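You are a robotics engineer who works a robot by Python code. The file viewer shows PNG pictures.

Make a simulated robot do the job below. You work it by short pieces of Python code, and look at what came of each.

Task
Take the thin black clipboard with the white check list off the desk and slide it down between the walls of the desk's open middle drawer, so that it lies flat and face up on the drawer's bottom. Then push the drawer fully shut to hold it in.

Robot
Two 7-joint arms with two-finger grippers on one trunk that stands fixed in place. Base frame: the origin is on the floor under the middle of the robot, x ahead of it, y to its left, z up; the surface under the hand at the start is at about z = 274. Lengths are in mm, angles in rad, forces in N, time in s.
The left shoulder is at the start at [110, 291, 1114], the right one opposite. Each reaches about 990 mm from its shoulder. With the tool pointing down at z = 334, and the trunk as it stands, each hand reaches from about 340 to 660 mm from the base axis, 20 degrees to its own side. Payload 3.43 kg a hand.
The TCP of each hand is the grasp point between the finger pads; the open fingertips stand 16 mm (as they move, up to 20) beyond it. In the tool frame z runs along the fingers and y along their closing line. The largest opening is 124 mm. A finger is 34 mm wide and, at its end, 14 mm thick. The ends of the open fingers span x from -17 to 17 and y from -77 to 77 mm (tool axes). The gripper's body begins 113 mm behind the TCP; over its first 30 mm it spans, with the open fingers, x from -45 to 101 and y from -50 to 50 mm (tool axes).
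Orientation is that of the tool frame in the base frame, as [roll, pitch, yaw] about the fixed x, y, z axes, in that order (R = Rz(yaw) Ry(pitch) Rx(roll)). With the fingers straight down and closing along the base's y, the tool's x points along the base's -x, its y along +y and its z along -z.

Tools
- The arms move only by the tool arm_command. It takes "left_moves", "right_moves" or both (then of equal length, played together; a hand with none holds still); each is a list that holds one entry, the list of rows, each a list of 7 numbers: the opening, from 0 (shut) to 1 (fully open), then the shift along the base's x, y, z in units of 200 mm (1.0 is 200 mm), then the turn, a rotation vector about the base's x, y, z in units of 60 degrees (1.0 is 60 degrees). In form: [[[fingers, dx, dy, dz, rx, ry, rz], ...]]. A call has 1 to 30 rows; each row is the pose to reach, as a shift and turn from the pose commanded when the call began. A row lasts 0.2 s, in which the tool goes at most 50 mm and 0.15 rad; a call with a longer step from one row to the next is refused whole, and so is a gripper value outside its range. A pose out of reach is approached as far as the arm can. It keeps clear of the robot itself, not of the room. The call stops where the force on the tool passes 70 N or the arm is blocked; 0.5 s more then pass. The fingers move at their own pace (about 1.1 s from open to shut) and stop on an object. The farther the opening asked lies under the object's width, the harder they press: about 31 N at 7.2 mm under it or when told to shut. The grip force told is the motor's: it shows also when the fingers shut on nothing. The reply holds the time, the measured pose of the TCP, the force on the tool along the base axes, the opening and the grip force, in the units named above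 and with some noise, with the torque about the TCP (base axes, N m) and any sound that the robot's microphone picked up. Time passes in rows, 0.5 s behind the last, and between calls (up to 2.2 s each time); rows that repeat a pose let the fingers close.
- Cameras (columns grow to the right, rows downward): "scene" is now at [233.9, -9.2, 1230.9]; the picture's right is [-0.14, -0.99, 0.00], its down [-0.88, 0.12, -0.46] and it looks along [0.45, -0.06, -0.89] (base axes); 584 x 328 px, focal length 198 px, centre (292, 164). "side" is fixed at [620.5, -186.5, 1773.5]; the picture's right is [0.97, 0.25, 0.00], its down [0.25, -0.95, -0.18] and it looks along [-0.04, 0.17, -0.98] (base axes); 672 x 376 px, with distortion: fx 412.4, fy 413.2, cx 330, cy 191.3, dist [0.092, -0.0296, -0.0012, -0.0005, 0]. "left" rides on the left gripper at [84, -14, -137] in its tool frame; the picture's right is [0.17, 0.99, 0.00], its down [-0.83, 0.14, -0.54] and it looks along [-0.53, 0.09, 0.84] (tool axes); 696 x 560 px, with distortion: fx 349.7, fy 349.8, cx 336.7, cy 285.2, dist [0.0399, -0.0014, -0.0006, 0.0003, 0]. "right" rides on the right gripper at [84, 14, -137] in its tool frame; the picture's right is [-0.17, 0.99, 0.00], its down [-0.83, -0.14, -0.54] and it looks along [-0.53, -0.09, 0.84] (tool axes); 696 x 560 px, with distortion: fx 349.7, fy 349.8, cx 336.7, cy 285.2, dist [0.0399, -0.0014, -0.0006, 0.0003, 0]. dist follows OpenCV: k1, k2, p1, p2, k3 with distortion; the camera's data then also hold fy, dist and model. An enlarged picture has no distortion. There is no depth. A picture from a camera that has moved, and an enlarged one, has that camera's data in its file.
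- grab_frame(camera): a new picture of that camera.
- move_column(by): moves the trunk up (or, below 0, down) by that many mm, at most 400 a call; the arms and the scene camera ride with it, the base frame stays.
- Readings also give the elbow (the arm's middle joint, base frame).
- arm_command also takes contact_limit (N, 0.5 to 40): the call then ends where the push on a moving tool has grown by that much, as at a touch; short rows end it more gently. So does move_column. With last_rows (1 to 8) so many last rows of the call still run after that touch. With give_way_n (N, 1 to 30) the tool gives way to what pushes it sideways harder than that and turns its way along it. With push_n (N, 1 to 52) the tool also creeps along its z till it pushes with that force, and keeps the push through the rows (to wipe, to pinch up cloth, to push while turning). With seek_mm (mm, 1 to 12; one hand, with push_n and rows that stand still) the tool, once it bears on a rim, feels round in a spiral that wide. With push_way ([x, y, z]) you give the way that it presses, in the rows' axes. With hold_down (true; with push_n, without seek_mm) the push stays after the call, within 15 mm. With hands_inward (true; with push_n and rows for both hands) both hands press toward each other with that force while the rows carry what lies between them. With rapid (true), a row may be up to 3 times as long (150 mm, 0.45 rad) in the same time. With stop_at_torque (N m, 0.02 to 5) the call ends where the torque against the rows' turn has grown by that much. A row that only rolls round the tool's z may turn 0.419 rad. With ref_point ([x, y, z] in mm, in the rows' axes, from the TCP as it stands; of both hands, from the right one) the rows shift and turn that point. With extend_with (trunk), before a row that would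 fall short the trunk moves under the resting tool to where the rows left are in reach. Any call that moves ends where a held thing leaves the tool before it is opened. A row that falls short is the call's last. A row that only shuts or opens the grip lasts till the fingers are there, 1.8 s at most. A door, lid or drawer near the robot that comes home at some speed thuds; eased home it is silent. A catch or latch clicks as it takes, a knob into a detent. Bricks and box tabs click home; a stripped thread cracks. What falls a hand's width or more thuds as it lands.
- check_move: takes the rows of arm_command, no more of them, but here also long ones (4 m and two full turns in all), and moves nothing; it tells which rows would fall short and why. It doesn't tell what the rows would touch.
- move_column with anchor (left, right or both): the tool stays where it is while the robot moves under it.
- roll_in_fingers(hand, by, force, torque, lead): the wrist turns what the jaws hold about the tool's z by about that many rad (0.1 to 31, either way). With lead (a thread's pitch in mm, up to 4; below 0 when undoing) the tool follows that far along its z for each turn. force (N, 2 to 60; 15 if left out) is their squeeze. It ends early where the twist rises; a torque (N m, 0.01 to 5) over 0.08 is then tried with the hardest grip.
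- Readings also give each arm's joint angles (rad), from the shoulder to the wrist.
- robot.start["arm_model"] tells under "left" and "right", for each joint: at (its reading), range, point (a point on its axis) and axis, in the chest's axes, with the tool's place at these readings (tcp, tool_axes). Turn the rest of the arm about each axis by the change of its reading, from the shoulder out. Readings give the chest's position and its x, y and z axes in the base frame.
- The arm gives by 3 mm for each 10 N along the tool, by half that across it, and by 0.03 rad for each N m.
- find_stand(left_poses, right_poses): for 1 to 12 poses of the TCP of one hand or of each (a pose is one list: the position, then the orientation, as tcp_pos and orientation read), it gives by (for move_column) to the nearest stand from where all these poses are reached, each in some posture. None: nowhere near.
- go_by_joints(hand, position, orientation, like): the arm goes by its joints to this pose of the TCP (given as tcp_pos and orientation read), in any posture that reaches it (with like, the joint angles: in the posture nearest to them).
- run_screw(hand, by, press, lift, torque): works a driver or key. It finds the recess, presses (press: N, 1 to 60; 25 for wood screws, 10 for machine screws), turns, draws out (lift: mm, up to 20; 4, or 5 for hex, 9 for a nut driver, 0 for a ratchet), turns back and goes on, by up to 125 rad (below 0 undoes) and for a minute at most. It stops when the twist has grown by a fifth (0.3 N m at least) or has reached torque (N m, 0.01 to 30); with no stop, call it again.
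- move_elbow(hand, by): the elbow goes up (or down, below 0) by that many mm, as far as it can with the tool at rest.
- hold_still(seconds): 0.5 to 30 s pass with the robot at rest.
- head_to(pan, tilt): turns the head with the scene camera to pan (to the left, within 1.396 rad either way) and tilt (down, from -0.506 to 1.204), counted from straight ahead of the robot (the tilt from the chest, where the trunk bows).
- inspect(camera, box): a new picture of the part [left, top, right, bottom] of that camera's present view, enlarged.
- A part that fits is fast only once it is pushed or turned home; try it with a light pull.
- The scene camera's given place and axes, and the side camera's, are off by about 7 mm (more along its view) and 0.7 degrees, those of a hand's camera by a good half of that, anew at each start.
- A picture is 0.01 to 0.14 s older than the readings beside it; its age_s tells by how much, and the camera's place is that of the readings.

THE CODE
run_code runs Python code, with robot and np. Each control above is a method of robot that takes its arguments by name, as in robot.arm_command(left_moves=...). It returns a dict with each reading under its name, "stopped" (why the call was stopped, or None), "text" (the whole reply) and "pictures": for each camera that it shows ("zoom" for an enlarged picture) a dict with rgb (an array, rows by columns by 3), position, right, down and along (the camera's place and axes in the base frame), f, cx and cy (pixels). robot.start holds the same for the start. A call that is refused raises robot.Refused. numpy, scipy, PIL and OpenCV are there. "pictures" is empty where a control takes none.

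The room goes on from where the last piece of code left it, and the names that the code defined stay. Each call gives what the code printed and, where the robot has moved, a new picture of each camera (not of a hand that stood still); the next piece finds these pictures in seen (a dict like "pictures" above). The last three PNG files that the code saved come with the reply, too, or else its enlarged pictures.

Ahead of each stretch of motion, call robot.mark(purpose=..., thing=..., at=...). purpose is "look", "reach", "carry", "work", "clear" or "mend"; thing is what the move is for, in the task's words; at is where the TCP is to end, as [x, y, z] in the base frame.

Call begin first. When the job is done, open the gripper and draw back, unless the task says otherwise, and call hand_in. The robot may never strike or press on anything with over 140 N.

Request:
begin()

```text
The code runs in /workdir/runs/start0.
time: 0.0
left_tcp_pos: [433.3, -9.0, 1064.2]
left_orientation: [3.14, 0.001, -3.141]
left_wrist_force: [-0.1, 0.3, -0.3]
left_torque: [-0.01, -0.02, 0.01]
left_opening: 124.1
left_grip_force: 0.1
left_joint angles: [2.946, 0.052, -1.538, 1.785, -1.461, 0.721, -2.925]
left_elbow: [399.2, 276.9, 1372.3]
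right_tcp_pos: [534.8, -427.0, 1064.2]
right_orientation: [3.141, 0.0, 3.14]
right_wrist_force: [0.5, 0.5, 1.0]
right_torque: [0.01, 0.0, 0.0]
right_opening: 123.7
right_grip_force: 0.0
right_joint angles: [0.218, 2.429, 0.641, 1.773, -1.407, 0.744, 2.3]
right_elbow: [260.3, -529.5, 1380.1]
trunk travel left (down, up): [-264.0, 327.0]
chest position: [92.8, 0.6, 1126.6]
chest axes: [[0.7954, -0.0002, -0.6061], [0.0002, 1.0, 0.0], [0.6061, -0.0001, 0.7954]]
head pan, tilt: [-0.136, 1.096]
at 0 s; pictures: scene, right, left, side
```

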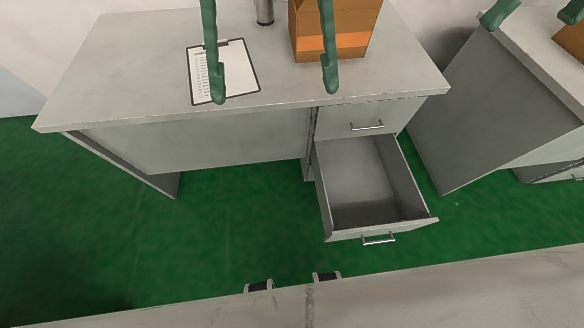

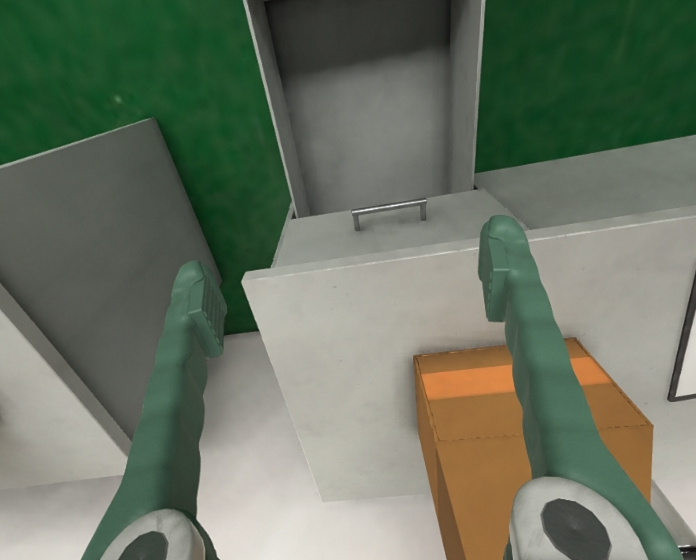

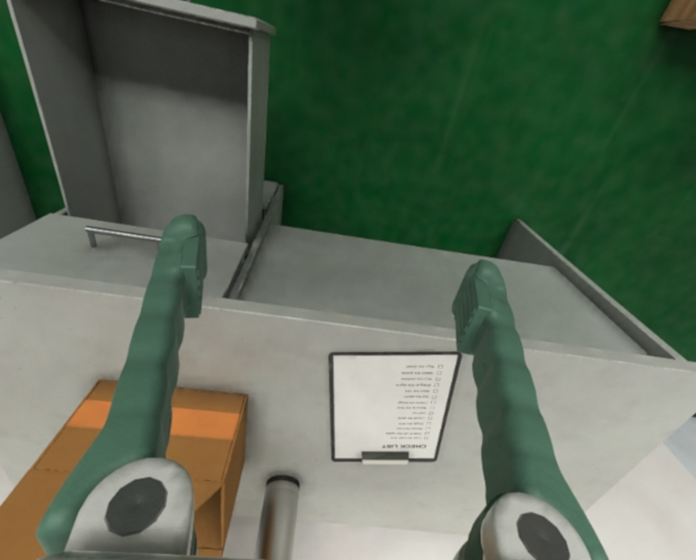

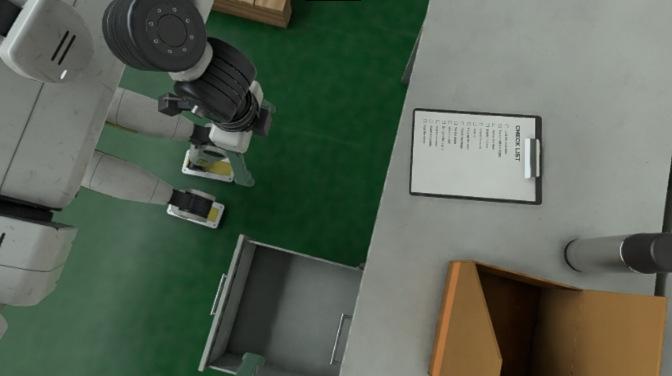

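```python
import cv2, json
from PIL import Image
S=robot.start
print(S.keys())
for k,p in S['pictures'].items():
    print(k,{a:(b if a!='rgb' else b.shape) for a,b in p.items()})
print(S['arm_model'])
z1=robot.inspect(camera='side',box=[380,80,580,230])
z2=robot.inspect(camera='scene',box=[160,20,290,120])
z3=robot.inspect(camera='left',box=[300,320,500,480])
for z in (z1,z2,z3):
    print(z['text']); print({a:(b if a!='rgb' else b.shape) for a,b in z['pictures']['zoom'].items()})
```

```text
dict_keys(['stopped', 'text', 'time', 'left_tcp_pos', 'left_orientation', 'left_wrist_force', 'left_torque', 'left_opening', 'left_grip_force', 'left_joint angles', 'left_elbow', 'right_tcp_pos', 'right_orientation', 'right_wrist_force', 'right_torque', 'right_opening', 'right_grip_force', 'right_joint angles', 'right_elbow', 'trunk travel left (down, up)', 'chest position', 'chest axes', 'head pan, tilt', 'pictures', 'arm_model'])
scene {'position': array([ 233.9,   -9.2, 1230.9]), 'right': array([-0.1361, -0.9907,  0.    ]), 'down': array([-0.8812,  0.121 , -0.4569]), 'along': array([ 0.4527, -0.0622, -0.8895]), 'f': 198.5, 'cx': 292.0, 'cy': 164.0, 'age_s': 0.043, 'rgb': (328, 584, 3)}
right {'position': array([ 450.3, -411.4, 1202.1]), 'right': array([1.664e-01, 9.860e-01, 6.000e-04]), 'down': array([ 0.8297, -0.1403,  0.5403]), 'along': array([ 0.5328, -0.0894, -0.8415]), 'f': 349.7, 'cx': 336.7, 'cy': 285.2, 'fy': 349.8, 'dist': array([ 0.0399, -0.0014, -0.0006,  0.0003,  0.    ]), 'model': 'radial', 'age_s': 0.037, 'rgb': (560, 696, 3)}
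left {'position': array([ 351.4,  -24.3, 1200.4]), 'right': array([-0.1652,  0.9862,  0.    ]), 'down': array([0.8304, 0.139 , 0.5395]), 'along': array([ 0.5321,  0.0892, -0.842 ]), 'f': 349.7, 'cx': 336.7, 'cy': 285.2, 'fy': 349.8, 'dist': array([ 0.0399, -0.0014, -0.0006,  0.0003,  0.    ]), 'model': 'radial', 'age_s': 0.047, 'rgb': (560, 696, 3)}
side {'position': array([ 620.5, -186.5, 1773.5]), 'right': array([0.9677, 0.252 , 0.    ]), 'down': array([ 0.248 , -0.9525, -0.1767]), 'along': array([-0.0445,  0.171 , -0.9843]), 'f': 412.4, 'cx': 330.0, 'cy': 191.3, 'fy': 413.2, 'dist': array([ 0.092 , -0.0296, -0.0012, -0.0005,  0.    ]), 'model': 'radial', 'age_s': 0.023, 'rgb': (376, 672, 3)}
{'left': {'at': [2.94646, 0.05219, -1.53729, 1.786, -1.45997, 0.71995, -2.9243], 'range': [[-1.15192, 2.96706], [-0.40143, 2.56563], [-2.56563, 2.56563], [0.03491, 2.51327], [-1.46608, 1.46608], [-2.00713, 2.00713], [-3.00197, 3.00197]], 'point': [[20.0, 216.0, 0.0], [20.0, 291.0, 0.0], [42.3, 297.0, 113.1], [93.7, 279.0, 378.8], [82.2, 2.7, 367.9], [159.9, -8.8, 351.3], [193.2, -8.8, 307.5]], 'axis': [[0.0, -1.0, 0.0], [-0.981, 0.0, 0.1938], [-0.1935, -0.0522, -0.9797], [0.9808, -0.0335, -0.192], [-0.1842, 0.1622, -0.9694], [0.1716, 0.9764, 0.1307], [-0.6061, 0.0001, 0.7954]], 'slides': [False, False, False, False, False, False, False], 'tcp': [308.4, -8.8, 156.4], 'tool_axes': [[-0.7954, 0.0002, -0.6061], [0.0002, 1.0, 0.0001], [0.6061, -0.0001, -0.7954]]}, 'right': {'at': [0.21886, 2.43002, 0.64071, 1.77378, -1.40639, 0.74386, 2.30122], 'range': [[-1.15192, 2.96706], [-0.40143, 2.56563], [-2.56563, 2.56563], [0.03491, 2.51327], [-1.46608, 1.46608], [-2.00713, 2.00713], [-3.00197, 3.00197]], 'point': [[20.0, -216.1, 0.0], [20.0, -291.0, 0.0], [1.0, -366.4, 85.3], [-20.8, -527.7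, 302.3], [175.5, -387.2, 437.6], [240.1, -427.8, 412.6], [273.5, -427.8, 368.9]], 'axis': [[0.0, -1.0, 0.0], [-0.9762, 0.0, -0.2171], [-0.1644, -0.6531, 0.7392], [-0.6972, 0.6071, 0.3813], [-0.0204, -0.5484, 0.836], [0.5927, 0.6667, 0.4518], [0.6063, -0.0001, -0.7952]], 'slides': [False, False, False, False, False, False, False], 'tcp': [388.7, -427.8, 217.8], 'tool_axes': [[-0.7952, 0.0006, -0.6063], [0.0005, 1.0, 0.0003], [0.6063, -0.0001, -0.7952]]}}
2.54 times; it has an f, cx and cy of its own
{'position': array([ 620.5, -186.5, 1773.5]), 'right': array([0.9677, 0.252 , 0.    ]), 'down': array([ 0.248 , -0.9525, -0.1767]), 'along': array([-0.0445,  0.171 , -0.9843]), 'f': 1047.4, 'cx': -35.9, 'cy': 279.6, 'age_s': 0.023, 'rgb': (378, 672, 3)}
3.28 times; it has an f, cx and cy of its own
{'position': array([ 233.9,   -9.2, 1230.9]), 'right': array([-0.1361, -0.9907,  0.    ]), 'down': array([-0.8812,  0.121 , -0.4569]), 'along': array([ 0.4527, -0.0622, -0.8895]), 'f': 651.2, 'cx': 511.8, 'cy': 472.3, 'age_s': 0.043, 'rgb': (328, 584, 3)}
3.51 times; it has an f, cx and cy of its own
{'position': array([ 351.4,  -24.3, 1200.4]), 'right': array([-0.1652,  0.9862,  0.    ]), 'down': array([0.8304, 0.139 , 0.5395]), 'along': array([ 0.5321,  0.0892, -0.842 ]), 'f': 1226.3, 'cx': 128.6, 'cy': -117.4, 'age_s': 0.047, 'rgb': (562, 696, 3)}
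at 0 s; pictures: 002_zoom.png, 003_zoom.png, 004_zoom.png
```

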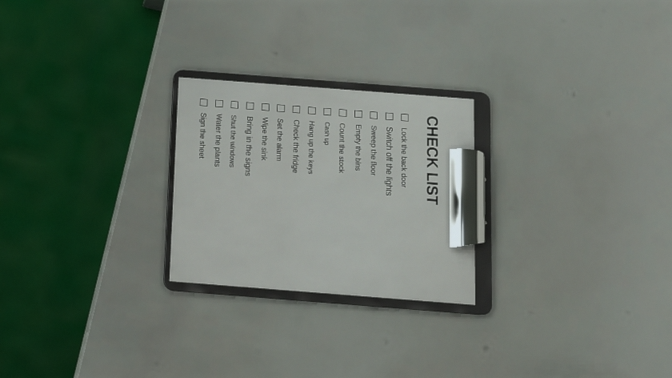

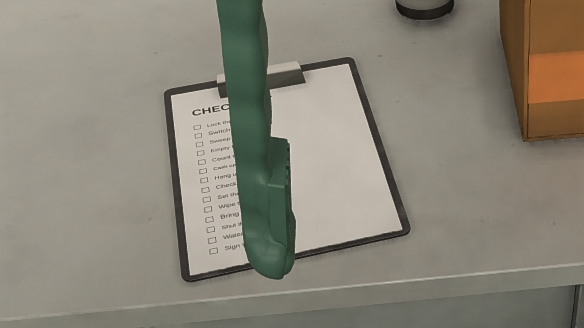

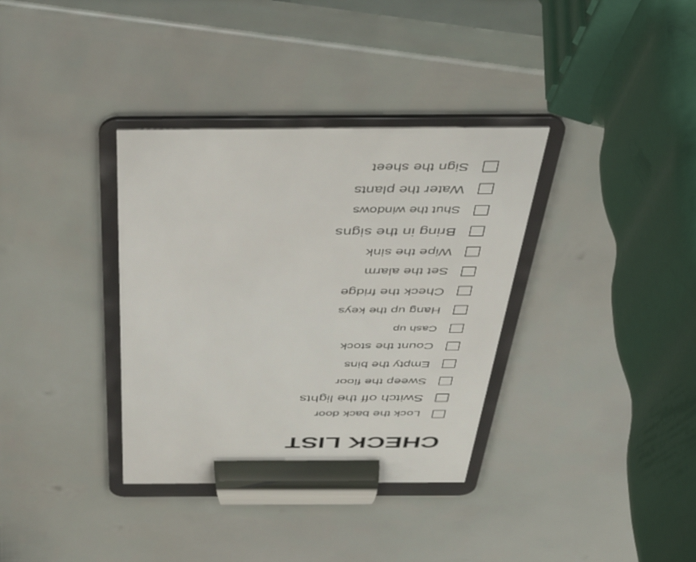

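```python
def ray(p,uv):
    u,v=uv
    fy=p.get('fy',p['f'])
    if 'dist' in p:
        K=np.array([[p['f'],0,p['cx']],[0,fy,p['cy']],[0,0,1]])
        x,y=cv2.undistortPoints(np.array([[[u,v]]],float),K,np.array(p['dist'],float))[0,0]
    else:
        x,y=(u-p['cx'])/p['f'],(v-p['cy'])/fy
    d=x*np.array(p['right'])+y*np.array(p['down'])+np.array(p['along'])
    return np.array(p['position'],float),d/np.linalg.norm(d)
def tri(*obs):
    A=np.zeros((3,3));b=np.zeros(3);rs=[]
    for p,uv in obs:
        o,d=ray(p,uv);M=np.eye(3)-np.outer(d,d);A+=M;b+=M@o;rs.append((o,M))
    X=np.linalg.solve(A,b)
    return X,[round(float(np.linalg.norm(M@(X-o))),1) for o,M in rs]
def onz(p,uv,z):
    o,d=ray(p,uv);return o+d*(z-o[2])/d[2]
def proj(p,X):
    X=np.array(X,float)-p['position']
    c=np.array([X@p['right'],X@p['down'],X@p['along']])
    x,y=c[0]/c[2],c[1]/c[2]
    if 'dist' in p:
        k1,k2,p1,p2,k3=p['dist'];r2=x*x+y*y;k=1+k1*r2+k2*r2*r2+k3*r2**3
        x,y=x*k+2*p1*x*y+p2*(r2+2*x*x),y*k+p1*(r2+2*y*y)+2*p2*x*y
    return np.array([p['cx']+p['f']*x,p['cy']+p.get('fy',p['f'])*y])
np.set_printoptions(precision=1,suppress=True)
P0=S['pictures']
Z1,Z2,Z3=[z['pictures']['zoom'] for z in (z1,z2,z3)]
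# paper corners
print('near-left',tri((Z1,(179,77.5)),(Z2,(190.5,275)),(Z3,(550,127))))
print('near-right',tri((Z1,(169.5,281)),(Z2,(402,229)),(Z3,(116.5,129))))
print('far-right',tri((Z1,(475,305)),(Z2,(349,64)),(Z3,(123,483))))
print('far-left',tri((Z1,(473.5,99)),(Z2,(171,95)),(Z3,(465,482))))
print('L-S near-left',tri((Z1,(179,77.5)),(Z3,(550,127))))
print('near-right',tri((Z1,(169.5,281)),(Z3,(116.5,129))))
print('far-right',tri((Z1,(475,305)),(Z3,(123,483))))
print('far-left',tri((Z1,(473.5,99)),(Z3,(465,482))))
z4=robot.inspect(camera='side',box=[180,216,400,376])
z5=robot.inspect(camera='scene',box=[280,90,460,260])
z6=robot.inspect(camera='left',box=[0,0,320,300])
Z4,Z5,Z6=[z['pictures']['zoom'] for z in (z4,z5,z6)]
```

```text
near-left (array([733.8, 244.6, 758.4]), [2.9, 7.6, 4.7])
near-right (array([770.4,  36.7, 757. ]), [3.0, 7.5, 4.8])
far-right (array([1065.9,   87.5,  755.3]), [4.8, 11.2, 6.7])
far-left (array([1028.1,  295.8,  757.6]), [4.8, 10.6, 6.0])
L-S near-left (array([733.4, 246.7, 762.6]), [0.7, 0.7])
near-right (array([770.2,  39.3, 761.7]), [0.6, 0.6])
far-right (array([1064.2,   91.2,  761.8]), [0.5, 0.5])
far-left (array([1026.7,  298.9,  762.9]), [0.3, 0.3])
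at 0 s; pictures: 005_zoom.png, 006_zoom.png, 007_zoom.png
```

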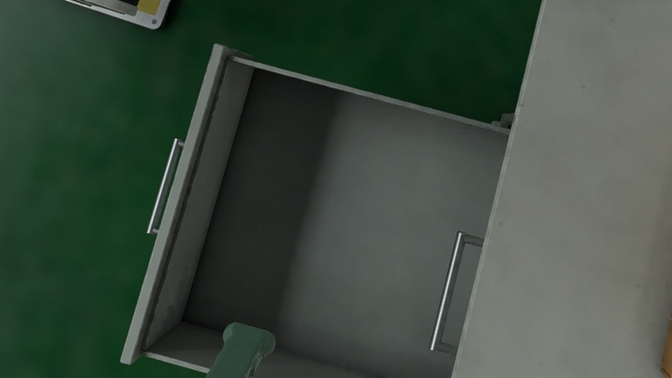

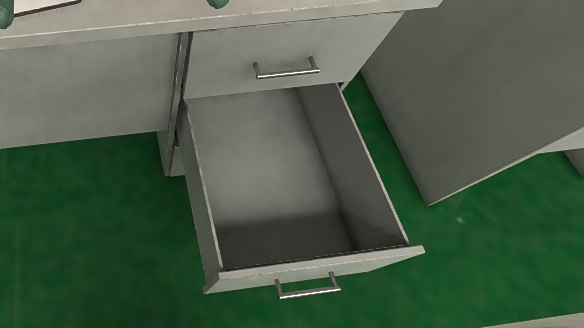

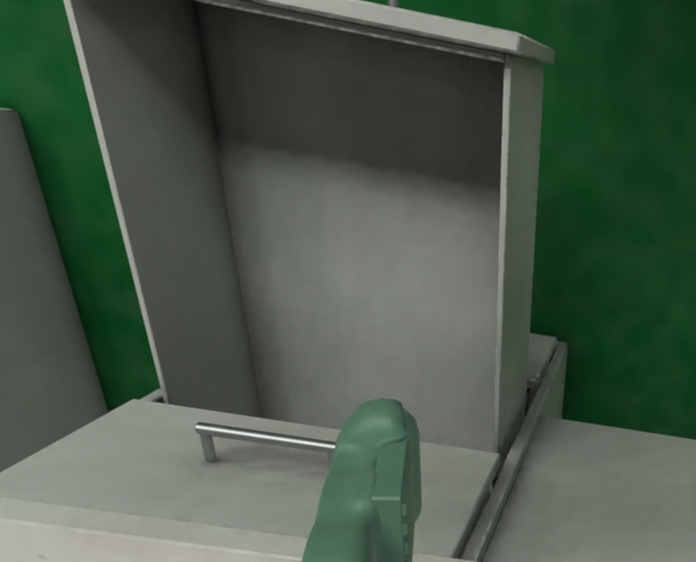

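```python
z7=robot.inspect(camera='right',box=[210,0,530,290])
Z7=z7['pictures']['zoom']
z8=robot.inspect(camera='scene',box=[310,190,450,260]);Z8=z8['pictures']['zoom']
z9=robot.inspect(camera='scene',box=[290,95,430,185]);Z9=z9['pictures']['zoom']
print('front panel top left',tri((Z4,(219,45)),(Z5,(219,276)),(Z6,(520,42))))
print('front panel top right',tri((Z4,(126,363)),(Z5,(423,249))))
print('top handle left',tri((Z4,(461,234)),(Z5,(257,77))))
print('top handle right',tri((Z4,(434,349)),(Z5,(319,70)),(Z6,(197,428))))
print('mid handle left',tri((Z4,(177,139)),(Z5,(278,297))))
print('mid handle right',tri((Z4,(150,232)),(Z5,(341,289))))
print('bottom near right',tri((Z4,(183,319)),(Z6,(191,-5))))
print('left wall top near',tri((Z4,(234,59)),(Z5,(219,269)),(Z6,(507,58))))
```

```text
front panel top left (array([ 325.1, -166.2,  457.7]), [2.9, 6.7, 4.1])
front panel top right (array([ 321.7, -577.9,  459. ]), [7.6, 7.6])
top handle left (array([ 685.4, -308.7,  584.2]), [5.4, 5.4])
top handle right (array([ 686.7, -437.5,  589.9]), [5.5, 10.1, 5.6])
mid handle left (array([ 278.1, -307. ,  346.4]), [5.2, 5.2])
mid handle right (array([ 278.1, -438.2,  358.3]), [9.6, 9.6])
bottom near right (array([ 342.9, -553.9,  264.6]), [3.8, 3.8])
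left wall top near (array([ 341.1, -179.6,  424.2]), [4.5, 3.5, 1.5])
at 0 s; pictures: 008_zoom.png, 009_zoom.png, 010_zoom.png
```

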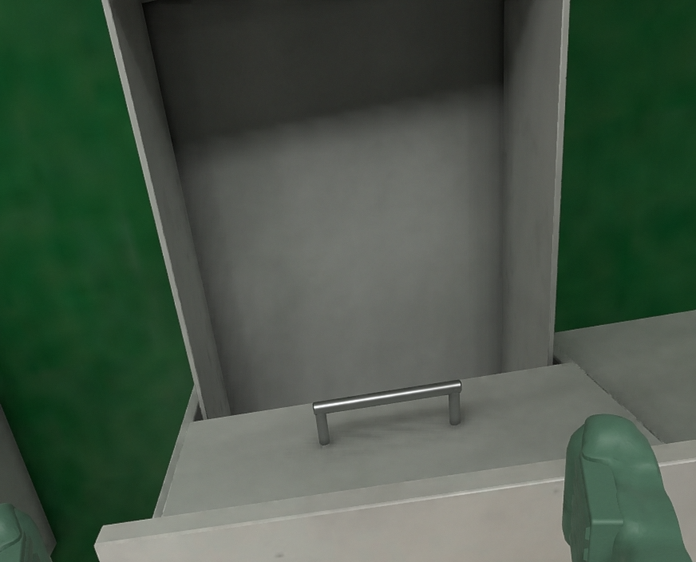

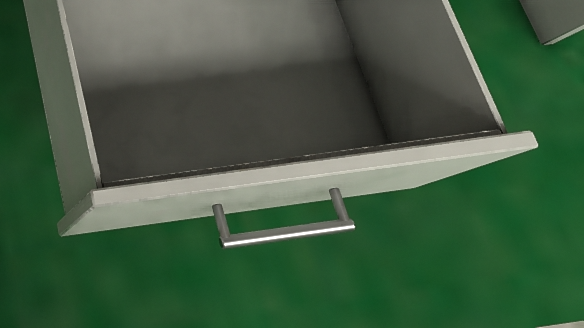

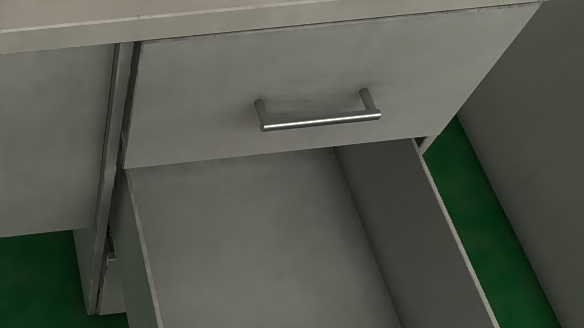

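```python
za=robot.inspect(camera='side',box=[90,0,330,200]);ZA=za['pictures']['zoom']
zb=robot.inspect(camera='left',box=[110,190,270,350]);ZB=zb['pictures']['zoom']
zc=robot.inspect(camera='left',box=[410,240,570,400]);ZC=zc['pictures']['zoom']
for nm,p,pts in [('side',Z1,[(165,0),(76,376)]),('side',Z4,[(542,0),(453,376)]),('left',Z3,[(0,2),(540,73)]),('left',P0['left'],[(0,277),(690,371)]),('right',Z7,[(95,545),(560,478)]),('right',P0['right'],[(243,279),(322,501),(690,217)]),('scene',P0['scene'],[(32,127),(100,14),(450,87)])]:
    print(nm,[onz(p,q,758) for q in pts])
print('board corners',[onz(Z1,q,761) for q in [(172.5,69),(163,290),(492.5,315),(490,92)]])
print('board corners',[onz(Z3,q,761) for q in [(568,115),(98,118),(109,496),(474,494)]])
print('clip top',tri((Z1,(477,150.5)),(Z3,(379,487))),tri((Z1,(477,244)),(Z3,(216,488))))
print('clip front',tri((Z1,(449,148)),(Z3,(379,460))),tri((Z1,(449,247)),(Z3,(214,461))))
```

```text
side [array([701.7, 326.7, 758. ]), array([703.4, -74.6, 758. ])]
side [array([701.6, -40.7, 758. ]), array([ 703.3, -416.9,  758. ])]
left [array([704.6, -24.7, 758. ]), array([704.7, 233.4, 758. ])]
left [array([ 697.3, -456. ,  758. ]), array([703.2, 645.2, 758. ])]
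right [array([ 701.4, -597.4,  758. ]), array([ 702.4, -254.3,  758. ])]
right [array([ 697.4, -594.2,  758. ]), array([1343.4, -598.3,  758. ]), array([704.6,  10.9, 758. ])]
scene [array([701.4, 703.9, 758. ]), array([1320.3,  690. ,  758. ]), array([ 689.5, -605.2,  758. ])]
board corners [array([725.3, 253.9, 761. ]), array([766. ,  28.5, 761. ]), array([1082.7,   85.4,  761. ]), array([1042.4,  311. ,  761. ])]
board corners [array([725.8, 254.2, 761. ]), array([765.3,  30. , 761. ]), array([1081.1,   85.5,  761. ]), array([1041.2,  310.2,  761. ])]
clip top (array([1038.8,  246.6,  763.8]), [1.1, 1.1]) (array([1054. ,  149. ,  765.9]), [1.0, 1.0])
clip front (array([1011. ,  240.2,  764.4]), [0.5, 0.5]) (array([1028.7,  141.2,  764.1]), [0.4, 0.4])
at 0 s; pictures: 011_zoom.png, 012_zoom.png, 013_zoom.png
```

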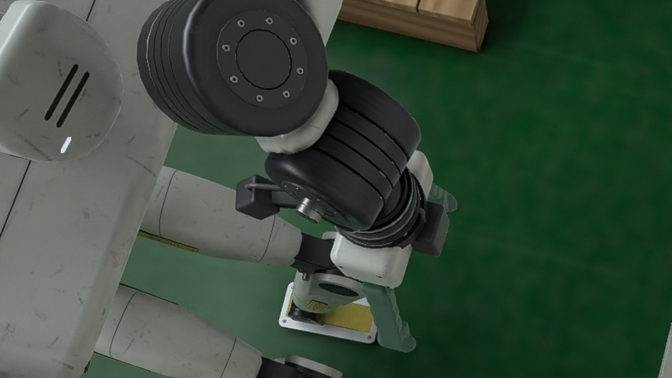

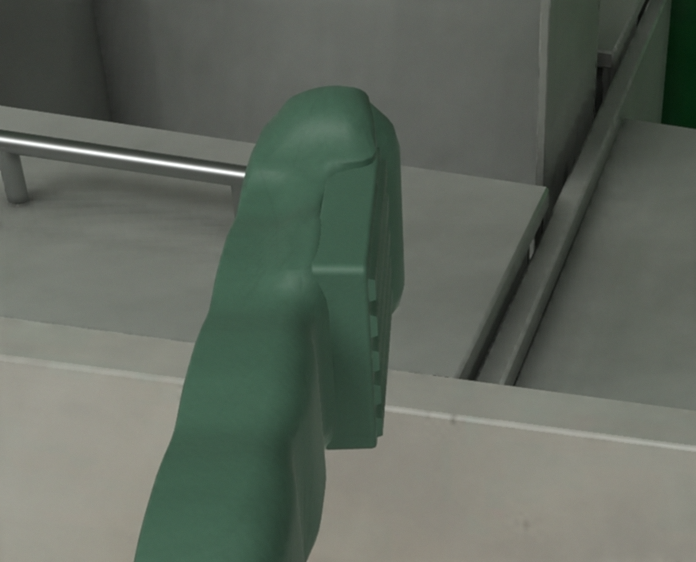

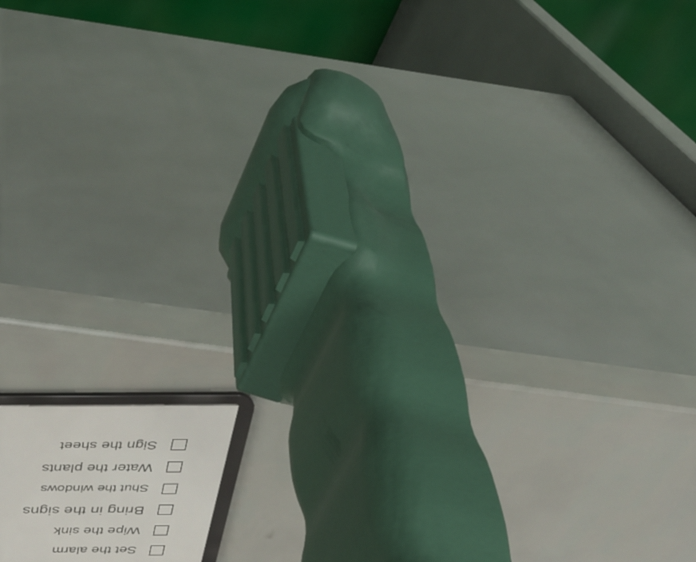

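```python
from scipy.spatial.transform import Rotation as Rot
def Rof(o): return Rot.from_euler('xyz',o).as_matrix()
def eul(R): return Rot.from_matrix(R).as_euler('xyz').tolist()
def totool(p,pos,R,mirror=False):
    q=dict(p);M=np.diag([1,-1,1]) if mirror else np.eye(3)
    q['position']=M@R.T@(p['position']-pos)
    for k in('right','down','along'): q[k]=M@R.T@p[k]
    return q
pl,Rl=np.array(S['left_tcp_pos']),Rof(S['left_orientation'])
TB=totool(ZB,pl,Rl,True);TC=totool(ZC,pl,Rl)
print('pad back cam-side',tri((TB,(365,268)),(TC,(311,234))))
print('pad back far-side',tri((TB,(376,445)),(TC,(238,388))))
print('pad back root',tri((TB,(314,268)),(TC,(356,247))))
print('tip lip',tri((TB,(373,158)),(TC,(302,127))))
print('tip',tri((TB,(362,90)),(TC,(315,70))))
def onx(p,uv,x):
    o,d=ray(p,uv);return o+d*(x-o[0])/d[0]
for q in [(311,234),(356,247),(302,127),(315,70),(370,90),(410,190)]: print(q,onx(TC,q,15))
TL=totool(P0['left'],pl,Rl);TLm=totool(P0['left'],pl,Rl,True)
print('pivot',tri((TLm,(136,507)),(TL,(545,540))))
AM=S['arm_model']
def fk(hand,q,chest):
    m=AM[hand];T=np.eye(4);pts=[];axs=[]
    C=np.eye(4);C[:3,:3]=np.array(chest[1]).T;C[:3,3]=chest[0]
    for i in range(7):
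        a=np.array(m['axis'][i],float);a/=np.linalg.norm(a);p=np.array(m['point'][i],float)
        pts.append((C@T@np.r_[p,1])[:3]);axs.append((C@T)[:3,:3]@a)
        R=Rot.from_rotvec(a*(q[i]-m['at'][i])).as_matrix()
        E=np.eye(4);E[:3,:3]=R;E[:3,3]=p-R@p;T=T@E
    T=C@T
    return (T@np.r_[m['tcp'],1])[:3],T[:3,:3]@np.array(m['tool_axes']).T,np.array(pts),np.array(axs)
CH0=(S['chest position'],S['chest axes'])
np.set_printoptions(precision=2,suppress=True)
for h in('left','right'):
    p,R,pts,axs=fk(h,S[h+'_joint angles'],CH0);print(p,R,pts,axs,sep='\n')
```

```text
pad back cam-side (array([  4.2,  59.2, -14.2]), [0.1, 0.1])
pad back far-side (array([-21.1,  58.9, -14.7]), [0.1, 0.1])
pad back root (array([  4.4,  64.1, -16. ]), [0.1, 0.1])
tip lip (array([ 5. , 66.6, 11.5]), [0.1, 0.1])
tip (array([ 7.5, 72.7, 25.9]), [0.2, 0.2])
(311, 234) [ 15.   48.8 -31.3]
(356, 247) [ 15.   53.3 -32.6]
(302, 127) [15.  56.  -7.6]
(315, 70) [15.  63.7  9.3]
(370, 90) [15.  70.1  5.7]
(410, 190) [ 15.   65.  -19.1]
pivot (array([   7.4,   39.8, -102.9]), [0.2, 0.2])
[ 432.98   -7.99 1063.91]
[[-1. -0. -0.]
 [-0.  1.  0.]
 [ 0.  0. -1.]]
[[ 108.75  216.6  1114.48]
 [ 108.77  291.6  1114.48]
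 [ 195.09  297.56 1190.88]
 [ 397.11  279.47 1370.95]
 [ 381.59    3.16 1369.27]
 [ 433.33   -8.22 1308.94]
 [ 433.19   -8.17 1253.92]]
[[-0.   -1.    0.  ]
 [-0.66  0.    0.75]
 [-0.75 -0.05 -0.66]
 [ 0.66 -0.03 -0.75]
 [-0.73  0.16 -0.66]
 [ 0.21  0.98  0.  ]
 [ 0.   -0.    1.  ]]
[ 533.89 -427.5  1063.98]
[[-1.  0. -0.]
 [ 0.  1.  0.]
 [ 0.  0. -1.]]
[[ 108.66 -215.5  1114.48]
 [ 108.65 -290.4  1114.48]
 [ 145.26 -365.9  1193.74]
 [ 259.5  -527.43 1379.31]
 [ 497.78 -387.16 1368.09]
 [ 533.92 -427.75 1308.99]
 [ 533.96 -427.7  1253.99]]
[[-0.   -1.    0.  ]
 [-0.91  0.    0.42]
 [ 0.32 -0.65  0.69]
 [-0.32  0.61  0.73]
 [ 0.49 -0.55  0.68]
 [ 0.75  0.67  0.  ]
 [-0.    0.   -1.  ]]
at 0 s; pictures: none, as the robot has not moved
```

```python
from scipy.optimize import least_squares
from scipy.spatial.transform import Slerp
D=np.deg2rad
def Rz(a): return Rot.from_euler('z',a).as_matrix()
def Ry(a): return Rot.from_euler('y',a).as_matrix()
def Rx(a): return Rot.from_euler('x',a).as_matrix()
RDOWN=np.array([[-1,0,0],[0,1,0],[0,0,-1.]])
def Rgrip(yaw,pitch,up=1):
    B=np.array([[0,0,1],[up,0,0],[0,up,0.]])
    return Rz(D(yaw))@Ry(D(pitch))@B
def ik(hand,pos,R,q0,chest,w=0.02):
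    rg=np.array(AM[hand]['range'])
    q0=np.clip(q0,rg[:,0]+1e-3,rg[:,1]-1e-3)
    def f(q):
        p,Rq,_,_=fk(hand,q,chest)
        return np.r_[(p-pos)/10,Rot.from_matrix(Rq@R.T).as_rotvec()*30,w*(q-q0)]
    s=least_squares(f,q0,bounds=(rg[:,0],rg[:,1]),max_nfev=60)
    return s.x,np.linalg.norm(s.fun[:6])
def row(p0,R0,p,R,g):
    return [float(g)]+list(map(float,(np.array(p)-p0)/200))+list(map(float,Rot.from_matrix(R@R0.T).as_rotvec()/D(60)))
pr,Rr=np.array(S['right_tcp_pos']),Rof(S['right_orientation'])
for tilt in (15,25,35):
    RL=Rz(D(10))@Ry(D(-tilt))@RDOWN
    r=robot.check_move(left_moves=[[row(pl,Rl,[840,159,830],RL,1),row(pl,Rl,[854,161,778],RL,1),row(pl,Rl,[748,142,778],RL,1)]])
    print(tilt,r['text'])
print(r)
rng=np.random.default_rng(0)
for up in (1,-1):
    Rg=Rgrip(10,0,up)
    r=robot.check_move(right_moves=[[row(pr,Rr,[580,110,760],Rg,.5),row(pr,Rr,[660,126,760],Rg,.5)]])
    print(up,r['text'])
    rg=np.array(AM['right']['range'])
    for i in range(8):
        q,e=ik('right',np.array([660,126,760.]),Rg,rng.uniform(rg[:,0],rg[:,1]) if i else np.array(S['right_joint angles']),CH0)
        if e<0.05: print('   ',q,fk('right',q,CH0)[2][3])
    print(robot.find_stand(right_poses=[[660,126,760]+eul(Rg),[430,-370,520]+eul(Rgrip(0,45,up)),[570,-370,425]+eul(Rgrip(0,30,up)),[500,-370,310]+eul(Rgrip(0,65,up)),[690,-370,400]+eul(Rgrip(0,40,up))])['text'])
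```

```text
15 left hand would fall short: row 1, 2, 3 (row 1: joint 1, 7 at its end (1 is at the shoulder); short by 386.0 mm and 0.244 rad; another posture of the arm reaches the last pose; with extend_with the robot looks for a place from which the rows are in reach)
25 left hand would fall short: row 1, 2, 3 (row 1: joint 1, 7 at its end (1 is at the shoulder); short by 337.0 mm and 0.314 rad; another posture of the arm reaches the last pose; with extend_with the robot looks for a place from which the rows are in reach)
35 left hand would fall short: row 1, 2, 3 (row 1: joint 3, 7 at its end (1 is at the shoulder); short by 86.0 mm and 0.105 rad; another posture of the arm reaches the last pose; with extend_with the robot looks for a place from which the rows are in reach)
{'stopped': None, 'text': 'left hand would fall short: row 1, 2, 3 (row 1: joint 3, 7 at its end (1 is at the shoulder); short by 86.0 mm and 0.105 rad; another posture of the arm reaches the last pose; with extend_with the robot looks for a place from which the rows are in reach)', 'left hand would fall short': 'row 1, 2, 3 (row 1: joint 3, 7 at its end (1 is at the shoulder); short by 86.0 mm and 0.105 rad; another posture of the arm reaches the last pose; with extend_with the robot looks for a place from which the rows are in reach)', 'pictures': {}}
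1 right hand would fall short: row 1, 2 (row 1: joint 7 at its end (1 is at the shoulder); short by 484.0 mm and 1.553 rad; no clear posture reaches the last pose from here; it does with the tool turned by [-0.035, 0.175, 0.192] rad about the base axes; with extend_with the robot looks for a place from which the rows are in reach)
    [ 2.03 -0.32 -2.39  1.42 -0.28 -1.65 -2.08] [ 456.5  -149.05 1024.48]
    [ 2.01 -0.33 -2.33  1.39 -0.57 -1.66 -1.85] [ 453.05 -144.3  1018.97]
    [ 0.66 -0.4  -0.7   1.4   0.55  0.07  1.27] [ 137.76 -120.86  768.82]
    [ 2.02 -0.33 -2.34  1.4  -0.55 -1.66 -1.87] [ 453.46 -144.89 1019.56]
by: None
-1 right hand would fall short: row 1, 2 (row 1: joint 2, 5 at its end (1 is at the shoulder); short by 457.0 mm and 1.606 rad; another posture of the arm reaches the last pose; with extend_with the robot looks for a place from which the rows are in reach)
    [ 2.05 -0.33 -2.52  1.42  0.26 -1.65  0.65] [ 456.47 -148.21 1025.71]
    [ 0.84 -0.26 -1.    1.35  0.85 -0.08 -1.63] [ 194.97 -165.82  759.37]
    [ 1.08 -0.16 -1.37  1.28  1.14 -0.34 -1.37] [ 269.72 -197.89  775.99]
by: -100.0
at 0 s; pictures: scene, side
```

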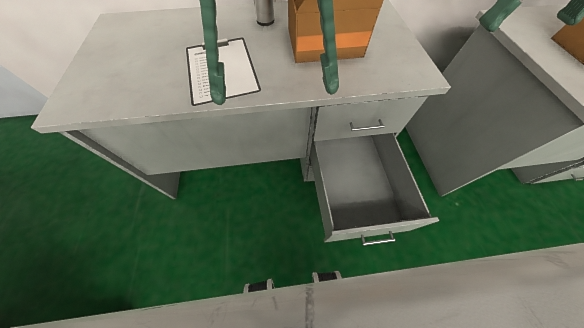

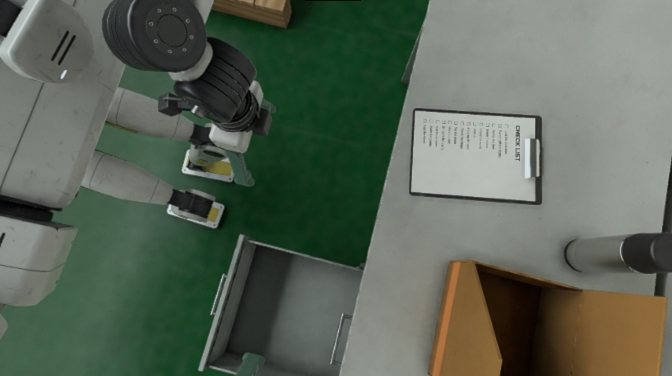

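```python
print('box',onz(P0['right'],(415,355),758),onz(P0['right'],(578,338),758),onz(P0['left'],(248,394),758),onz(P0['side'],(451,261),758))
print('bottle',onz(P0['side'],(566,254),758),onz(P0['left'],(283,476),758))
def sols(hand,pos,R,chest,n=25):
    rg=np.array(AM[hand]['range']);out=[]
    for i in range(n):
        q,e=ik(hand,np.array(pos,float),R,rng.uniform(rg[:,0],rg[:,1]),chest,w=0.005)
        if e<0.05: out.append(q)
    return sorted(out,key=lambda q:(np.sign(q[5]),q[0]))
for yaw,tilt in [(10,30),(-20,30)]:
    print(yaw,tilt)
    for q in sols('left',[854,161,778],Rz(D(yaw))@Ry(D(-tilt))@RDOWN,CH0): print('  ',q,fk('left',q,CH0)[2][3])
```

```text
box [ 895.05 -349.27  758.  ] [898.87 -86.16 758.  ] [ 895.72 -100.68  758.  ] [ 899.3  -101.41  758.  ]
bottle [1155.06  -15.3   758.  ] [1158.36  -12.75  758.  ]
10 30
   [ 1.5  -0.08 -0.4   1.14  0.35 -1.5   0.21] [414.87 248.02 883.24]
   [ 1.81  0.11 -0.73  0.89 -1.19 -1.13  1.86] [470.77 314.09 982.12]
   [ 1.84  0.12 -0.79  0.89 -1.21 -1.08  1.91] [473.55 316.48 990.46]
   [ 1.85  0.13 -0.83  0.88 -1.22 -1.04  1.94] [475.07 317.75 995.28]
   [ 1.89  0.14 -0.93  0.87 -1.23 -0.96  2.02] [ 478.88  320.78 1008.49]
   [ 2.27  0.14 -1.89  0.96 -1.06 -0.23  2.58] [ 494.17  313.5  1121.75]
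-20 30
   [ 1.46 -0.2   0.    1.18  0.25 -1.49 -0.49] [402.97 214.99 876.47]
   [ 1.46 -0.14  0.04  1.18 -0.33 -1.48  0.03] [406.89 239.65 874.69]
   [ 1.47 -0.22  0.    1.17  0.39 -1.48 -0.62] [404.38 208.74 880.34]
   [ 1.48 -0.11  0.04  1.15 -0.56 -1.46  0.25] [413.2  251.84 880.36]
   [ 1.52 -0.06  0.01  1.09 -0.8  -1.42  0.5 ] [422.75 268.18 891.02]
   [ 1.78  0.21 -0.67  0.94 -1.21 -0.84  1.34] [463.65 353.71 975.67]
   [ 1.92  0.29 -1.04  0.96 -1.16 -0.57  1.55] [ 473.1   374.04 1016.83]
   [ 1.96  0.3  -1.14  0.97 -1.14 -0.49  1.61] [ 475.27  377.83 1028.99]
   [ 1.96  0.3  -1.15  0.97 -1.14 -0.49  1.61] [ 475.31  377.89 1029.23]
   [ 1.99  0.31 -1.22  0.98 -1.12 -0.44  1.65] [ 476.74  380.06 1038.09]
   [ 2.08  0.32 -1.43  1.01 -1.05 -0.3   1.77] [ 480.31  383.72 1064.09]
   [ 2.11  0.33 -1.53  1.02 -1.02 -0.25  1.83] [ 481.6   384.08 1075.67]
   [ 2.18  0.32 -1.68  1.04 -0.95 -0.16  1.91] [ 483.35  382.99 1094.56]
   [ 2.29  0.3  -1.95  1.09 -0.82 -0.03  2.08] [ 485.39  375.3  1129.03]
at 0 s; pictures: none, as the robot has not moved
```

```python
def RLeft(yaw,tilt,roll): return Rz(D(yaw))@Ry(D(-tilt))@Rz(D(roll))@RDOWN
def ax(y): return np.array([np.cos(D(y)),np.sin(D(y)),0])
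E0=np.array([745.6,141.6,0]);E1=np.array([638,70,0.]);Y0,Y1=10.1,20
TILT=30
c0=E0+ax(Y0)*125;c1=E1+ax(Y1)*125
t0=c0-ax(Y0)*0+[0,0,778];t1=c1+[0,0,778]
print(t0,t1)
def sm(t): return t*t*(3-2*t)
N=26
wp=[]
for i in range(1,N+1):
    t=i/N
    s=0.5*t+0.5*sm(t)
    p=pl+(t0+[0,0,35]-pl)*np.array([s,s,s**1.8])
    wp.append((p,RLeft(Y0*t,TILT*t,180*t)))
rows=[row(pl,Rl,p,R,1) for p,R in wp]
print(robot.check_move(left_moves=[rows+[row(pl,Rl,t0,RLeft(Y0,TILT,180),1),row(pl,Rl,t1,RLeft(Y1,TILT,180),1),row(pl,Rl,[700,330,950],RLeft(Y1,TILT,180),1)]])['text'])
for up in(1,-1):
    g=E1+ax(Y1)*20+[0,0,760];pre=E1-ax(Y1)*60+[0,0,760]
    print(up,robot.find_stand(right_poses=[list(g)+eul(Rgrip(Y1,0,up)),list(pre)+eul(Rgrip(Y1,0,up))])['text'])
    print(up,robot.find_stand(right_poses=[[430,-370,800]+eul(Rgrip(0,45,up)),[430,-370,520]+eul(Rgrip(0,45,up)),[570,-370,425]+eul(Rgrip(0,30,up)),[500,-370,310]+eul(Rgrip(0,65,up))])['text'])
    print(up,robot.find_stand(right_poses=[[690,-370,400]+eul(Rgrip(0,40,up)),[260,-370,400]+eul(Rgrip(0,60,up))])['text'])
    for q in sols('right',pre,Rgrip(Y1,0,up),CH0,12): print('  ',q,fk('right',q,CH0)[2][3])
```

```text
[868.66 163.52 778.  ] [755.46 112.75 778.  ]
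left hand would fall short: row 25 (row 25: joint 3 at its end (1 is at the shoulder); short by 11.0 mm and 4.049 rad; another posture of the arm reaches the last pose; with extend_with the robot looks for a place from which the rows are in reach)
1 by: 0.0
1 by: None
1 by: -100.0
   [ 0.28 -0.39 -0.36  1.84 -0.11 -0.08  1.1 ] [   9.26 -132.19  776.59]
   [ 0.4  -0.18 -0.6   1.84  0.2  -0.09  1.26] [  39.61 -204.12  744.52]
   [ 0.48 -0.07 -0.74  1.83  0.38 -0.11  1.35] [  67.63 -241.4   733.7 ]
   [ 0.52 -0.03 -0.81  1.83  0.45 -0.12  1.39] [  82.08 -256.51  730.78]
   [ 0.6   0.04 -0.92  1.82  0.58 -0.15  1.46] [ 109.4  -280.07  728.51]
   [ 0.7   0.11 -1.07  1.81  0.73 -0.19  1.53] [ 144.6  -303.26  730.26]
   [ 1.2   0.2  -1.73  1.73  1.31 -0.47  1.81] [ 303.23 -336.63  784.19]
   [ 1.88 -0.09 -2.19  1.74 -1.29 -2.01 -1.34] [ 461.93 -230.66  970.58]
-1 by: 0.0
-1 by: None
-1 by: -100.0
   [ 0.28 -0.4  -0.35  1.84 -0.12 -0.08 -2.05] [   8.71 -129.74  777.91]
   [ 0.46 -0.1  -0.7   1.83  0.33 -0.1  -1.82] [  58.72 -230.89  736.27]
   [ 0.53 -0.02 -0.82  1.83  0.47 -0.12 -1.74] [  85.75 -260.01  730.25]
   [ 0.62  0.05 -0.95  1.82  0.61 -0.16 -1.67] [ 115.03 -284.26  728.47]
   [ 0.96  0.2  -1.42  1.77  1.05 -0.32 -1.45] [ 231.53 -335.08  751.17]
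   [ 1.08  0.21 -1.57  1.75  1.18 -0.39 -1.39] [ 267.69 -338.83  765.98]
   [ 1.23  0.2  -1.77  1.73  1.35 -0.49 -1.32] [ 311.94 -335.07  789.26]
   [ 1.88 -0.09 -2.19  1.74 -1.29 -2.01  1.8 ] [ 461.94 -230.66  970.6 ]
at 0 s; pictures: scene, side
```

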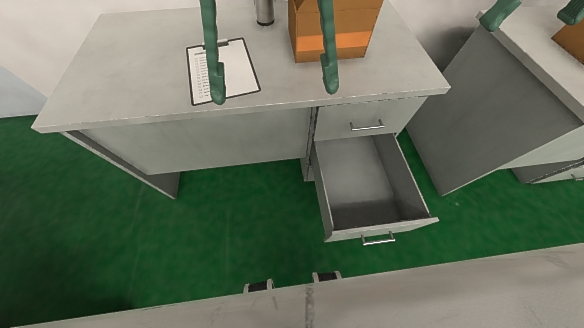

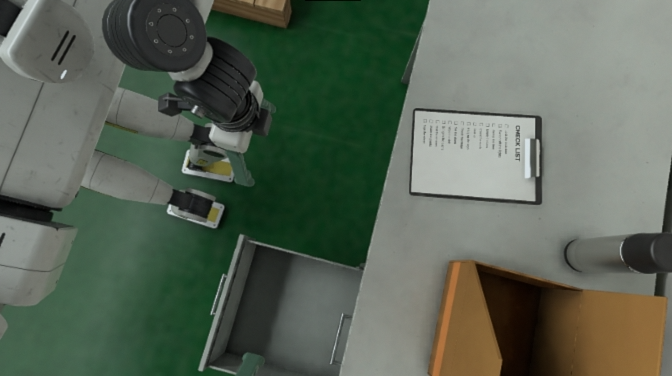

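```python
for up in(1,-1):
  for pos,pt in [([430,-370,800],45),([400,-370,780],20),([400,-370,700],35),([430,-370,650],45),([430,-370,520],45),([570,-370,425],30),([500,-370,310],65)]:
    print(up,pos,pt,robot.find_stand(right_poses=[pos+eul(Rgrip(0,pt,up))])['text'])
    if up==1:
        ss=sols('right',pos,Rgrip(0,pt,up),CH0,10)
        for q in ss[::2]: print('       ',q,fk('right',q,CH0)[2][3])
```

```text
1 [430, -370, 800] 45 by: 100.0
1 [400, -370, 780] 20 by: 100.0
1 [400, -370, 700] 35 by: 0.0
        [-0.14  0.96 -0.43  2.49  0.75 -0.64  1.96] [ -36.88 -597.09  930.49]
        [-0.03 -0.15  0.63  2.49 -0.84 -0.64  2.05] [-111.23 -249.82  799.7 ]
        [ 1.82  0.93 -2.35  2.5  -1.47 -1.99 -1.21] [ 327.29 -586.2   997.04]
1 [430, -370, 650] 45 by: 0.0
        [-0.03  0.38  0.16  2.38 -0.32 -0.88  2.19] [ -89.65 -439.65  818.7 ]
        [ 1.37  1.22 -2.12  2.37  1.07 -0.91  2.38] [ 199.77 -642.81  985.66]
1 [430, -370, 520] 45 by: 0.0
        [ 0.08  0.65 -0.34  2.    0.25 -0.59  2.13] [ -34.37 -515.    834.87]
        [ 0.33  0.93 -0.82  1.99  0.54 -0.64  2.33] [  50.19 -585.07  871.91]
        [ 1.76 -0.24  2.48  1.96  0.99 -1.56 -1.87] [ 435.1  -217.45  921.63]
1 [570, -370, 425] 30 by: -100.0
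        [ 0.64 -0.29  0.9   1.26 -0.66 -0.25  1.03] [ 125.98 -203.64  738.65]
        [ 1.41  0.57 -2.48  1.19  0.98 -0.8  -3.  ] [ 320.69 -480.65  853.83]
        [ 1.42  0.56 -2.52  1.19  0.99 -0.82 -2.98] [ 324.8  -477.86  855.19]
1 [500, -370, 310] 65 by: -100.0
        [ 0.63 -0.15  0.53  1.16 -0.14 -0.68  1.13] [ 126.56 -250.27  730.88]
        [ 1.2   0.67 -1.74  1.16 -0.01 -0.48 -3.  ] [ 272.29 -504.61  838.03]
        [ 1.24  0.66 -1.82  1.16  0.   -0.48 -2.95] [ 281.32 -502.94  842.26]
-1 [430, -370, 800] 45 by: 100.0
-1 [400, -370, 780] 20 by: 100.0
-1 [400, -370, 700] 35 by: 0.0
-1 [430, -370, 650] 45 by: 0.0
-1 [430, -370, 520] 45 by: 0.0
-1 [570, -370, 425] 30 by: -100.0
-1 [500, -370, 310] 65 by: -100.0
at 0 s; pictures: scene, side
```

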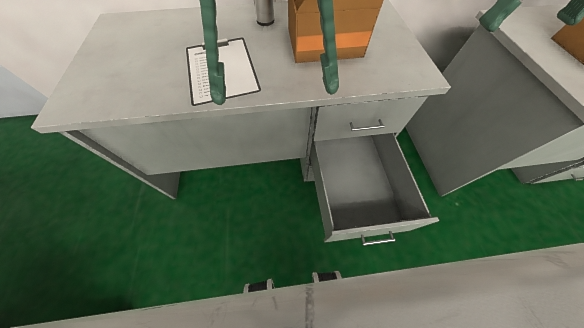

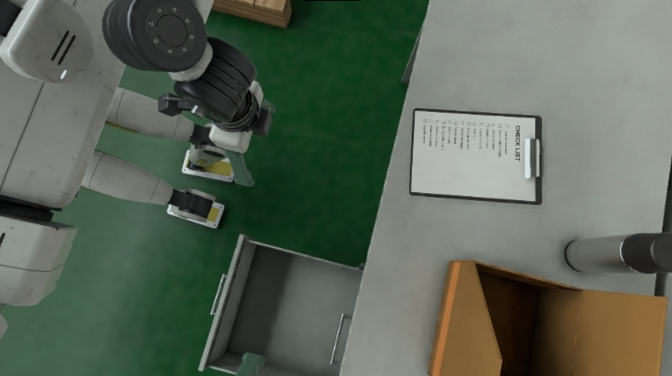

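```python
def mkrows(p0,R0,wp):
    rows=[];prev=np.zeros(3)
    for p,R,g in wp:
        v=Rot.from_matrix(R@R0.T).as_rotvec();a=np.linalg.norm(v)
        if a>1e-6:
            v2=v*(a-2*np.pi)/a
            if np.linalg.norm(v2-prev)<np.linalg.norm(v-prev): v=v2
        prev=v
        rows.append([float(g)]+list(map(float,(np.array(p)-p0)/200))+list(map(float,v/D(60))))
    return rows
def steps(rows):
    a=np.vstack([np.r_[rows[0][0],np.zeros(6)],rows]);d=np.diff(a,axis=0)
    return np.linalg.norm(d[:,1:4],axis=1).max()*200,np.linalg.norm(d[:,4:],axis=1).max()*D(60)
TILT=35
t0=E0+ax(Y0)*120+[0,0,781];t1=E1+ax(Y1)*120+[0,0,781]
N=28;wp=[]
for i in range(1,N+1):
    t=i/N;s=0.3*t+0.7*sm(t);u=0.75*t+0.25*sm(t)
    p=pl+(t0+[0,0,25]-pl)*np.array([s,s,sm(t)**1.6])
    wp.append((p,RLeft(Y0*u,TILT*u,180*u),1))
rows=mkrows(pl,Rl,wp);print(steps(rows))
chk=robot.check_move(left_moves=[mkrows(pl,Rl,wp+[(t0,RLeft(Y0,TILT,180),1),(t1,RLeft(Y1,TILT,180),1)])]);print(chk['text'])
if 'fall short: row' not in chk['text'] and steps(rows)[1]<0.15:
    robot.mark(purpose='reach',thing='clipboard',at=[float(v) for v in t0])
    r=robot.arm_command(left_moves=[rows]);print(r['text'])
    cl=(wp[-1][0],wp[-1][1])
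```

```text
(np.float64(27.18453889380063), np.float64(0.13556922014354192))
every row is in reach
time: 6.0
left_tcp_pos: [864.3, 163.6, 806.6]
left_orientation: [-3.141, -0.614, 0.182]
left_wrist_force: [0.2, -0.2, -0.2]
left_torque: [0.01, 0.01, -0.04]
left_opening: 124.1
left_grip_force: 0.2
left_joint angles: [2.304, 0.171, -1.88, 1.047, -1.056, -0.323, -0.518]
left_elbow: [496.7, 327.7, 1132.0]
right_tcp_pos: [534.9, -426.9, 1064.2]
right_orientation: [3.141, 0.0, 3.14]
right_wrist_force: [0.4, 0.1, 0.0]
right_torque: [0.03, 0.0, -0.01]
right_opening: 123.7
right_grip_force: 0.0
right_joint angles: [0.223, 2.431, 0.641, 1.772, -1.41, 0.747, 2.297]
right_elbow: [260.2, -528.5, 1376.4]
left joints allow a turn about the tool's z of: [2.793, -6.283]
trunk travel left (down, up): [-264.0, 327.0]
chest position: [94.3, 0.2, 1124.5]
chest axes: [[0.7943, 0.0, -0.6075], [0.0, 1.0, -0.0001], [0.6075, 0.0001, 0.7943]]
head pan, tilt: [-0.136, 1.096]
at 6 s; pictures: scene, left, side
```

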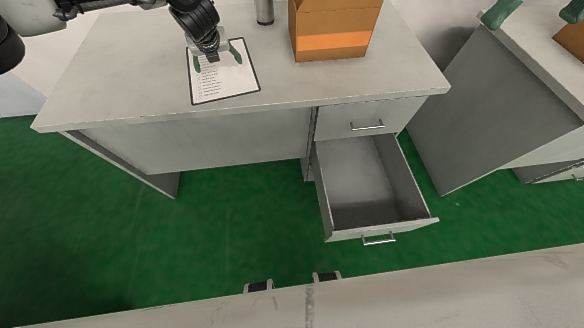

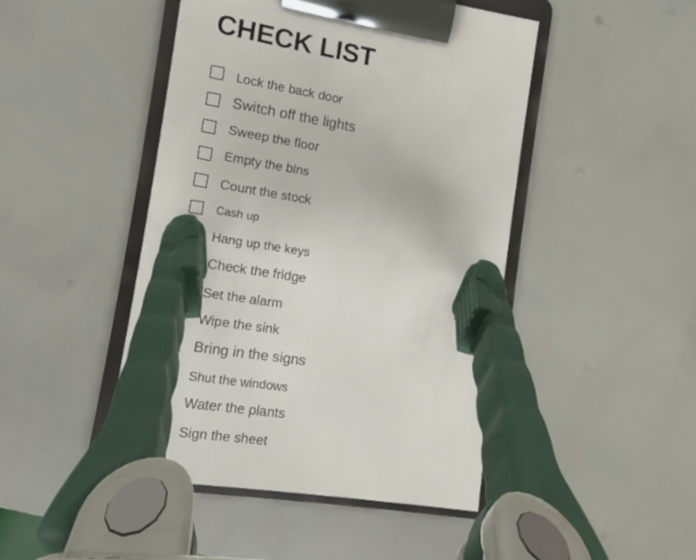

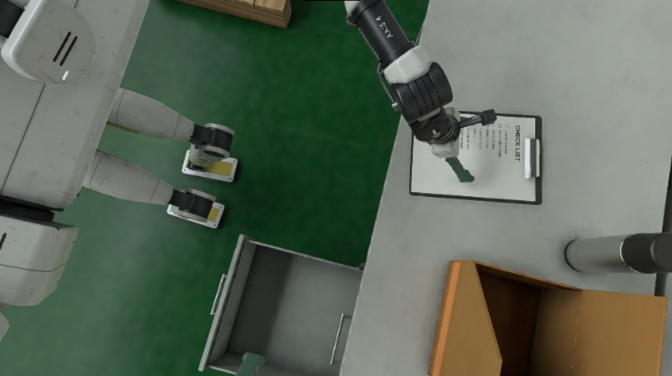

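```python
L1=seen['left']
print(tri((L1,(538,21)),(Z3,(123,483))),tri((L1,(478,511)),(Z3,(116.5,129))))
for z in (755,760,765):
    a,b=onz(L1,(538,21),z),onz(L1,(478,511),z);print(z,a,b,np.linalg.norm(a-b))
wp=[(cl[0]+[0,0,-d],cl[1],1) for d in (5,10,15,18,20,22,24,26,28,30,32,34,36)]
r=robot.arm_command(left_moves=[mkrows(*cl,wp)],contact_limit=3);print(r['text'])
```

```text
(array([1059.51,   91.79,  763.06]), [1.7, 1.7]) (array([766.5 ,  40.33, 764.79]), [1.1, 1.1])
755 [1065.58   89.81  755.  ] [762.02  34.99 755.  ] 308.4699812132582
760 [1060.5    91.84  760.  ] [764.11  38.31 760.  ] 301.1809929993342
765 [1055.43   93.87  765.  ] [766.21  41.64 765.  ] 293.89200478541034
time: 8.1
left_tcp_pos: [863.8, 162.2, 784.2]
left_orientation: [-3.139, -0.61, 0.178]
left_wrist_force: [0.4, 0.0, 0.1]
left_torque: [0.02, 0.05, 0.01]
left_opening: 124.1
left_grip_force: 0.1
left_joint angles: [2.269, 0.164, -1.892, 1.028, -1.021, -0.337, -0.532]
left_elbow: [494.8, 325.0, 1119.7]
right_tcp_pos: [534.7, -427.0, 1064.2]
right_orientation: [3.141, 0.0, 3.14]
right_wrist_force: [0.2, 0.5, -0.2]
right_torque: [0.01, -0.01, 0.03]
right_opening: 123.7
right_grip_force: 0.1
right_joint angles: [0.223, 2.431, 0.641, 1.772, -1.41, 0.747, 2.297]
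right_elbow: [260.2, -528.5, 1376.4]
left joints allow a turn about the tool's z of: [2.793, -6.283]
trunk travel left (down, up): [-262.0, 329.0]
chest position: [94.1, 0.1, 1124.5]
chest axes: [[0.7944, 0.0, -0.6074], [0.0, 1.0, 0.0], [0.6074, 0.0, 0.7944]]
head pan, tilt: [-0.136, 1.096]
stopped in row 8 (left hand): the force on the tool changed by as much as was asked; the commanded pose now lies on the row's line, as far along as the tool got
at 8 s; pictures: scene, left, side
```

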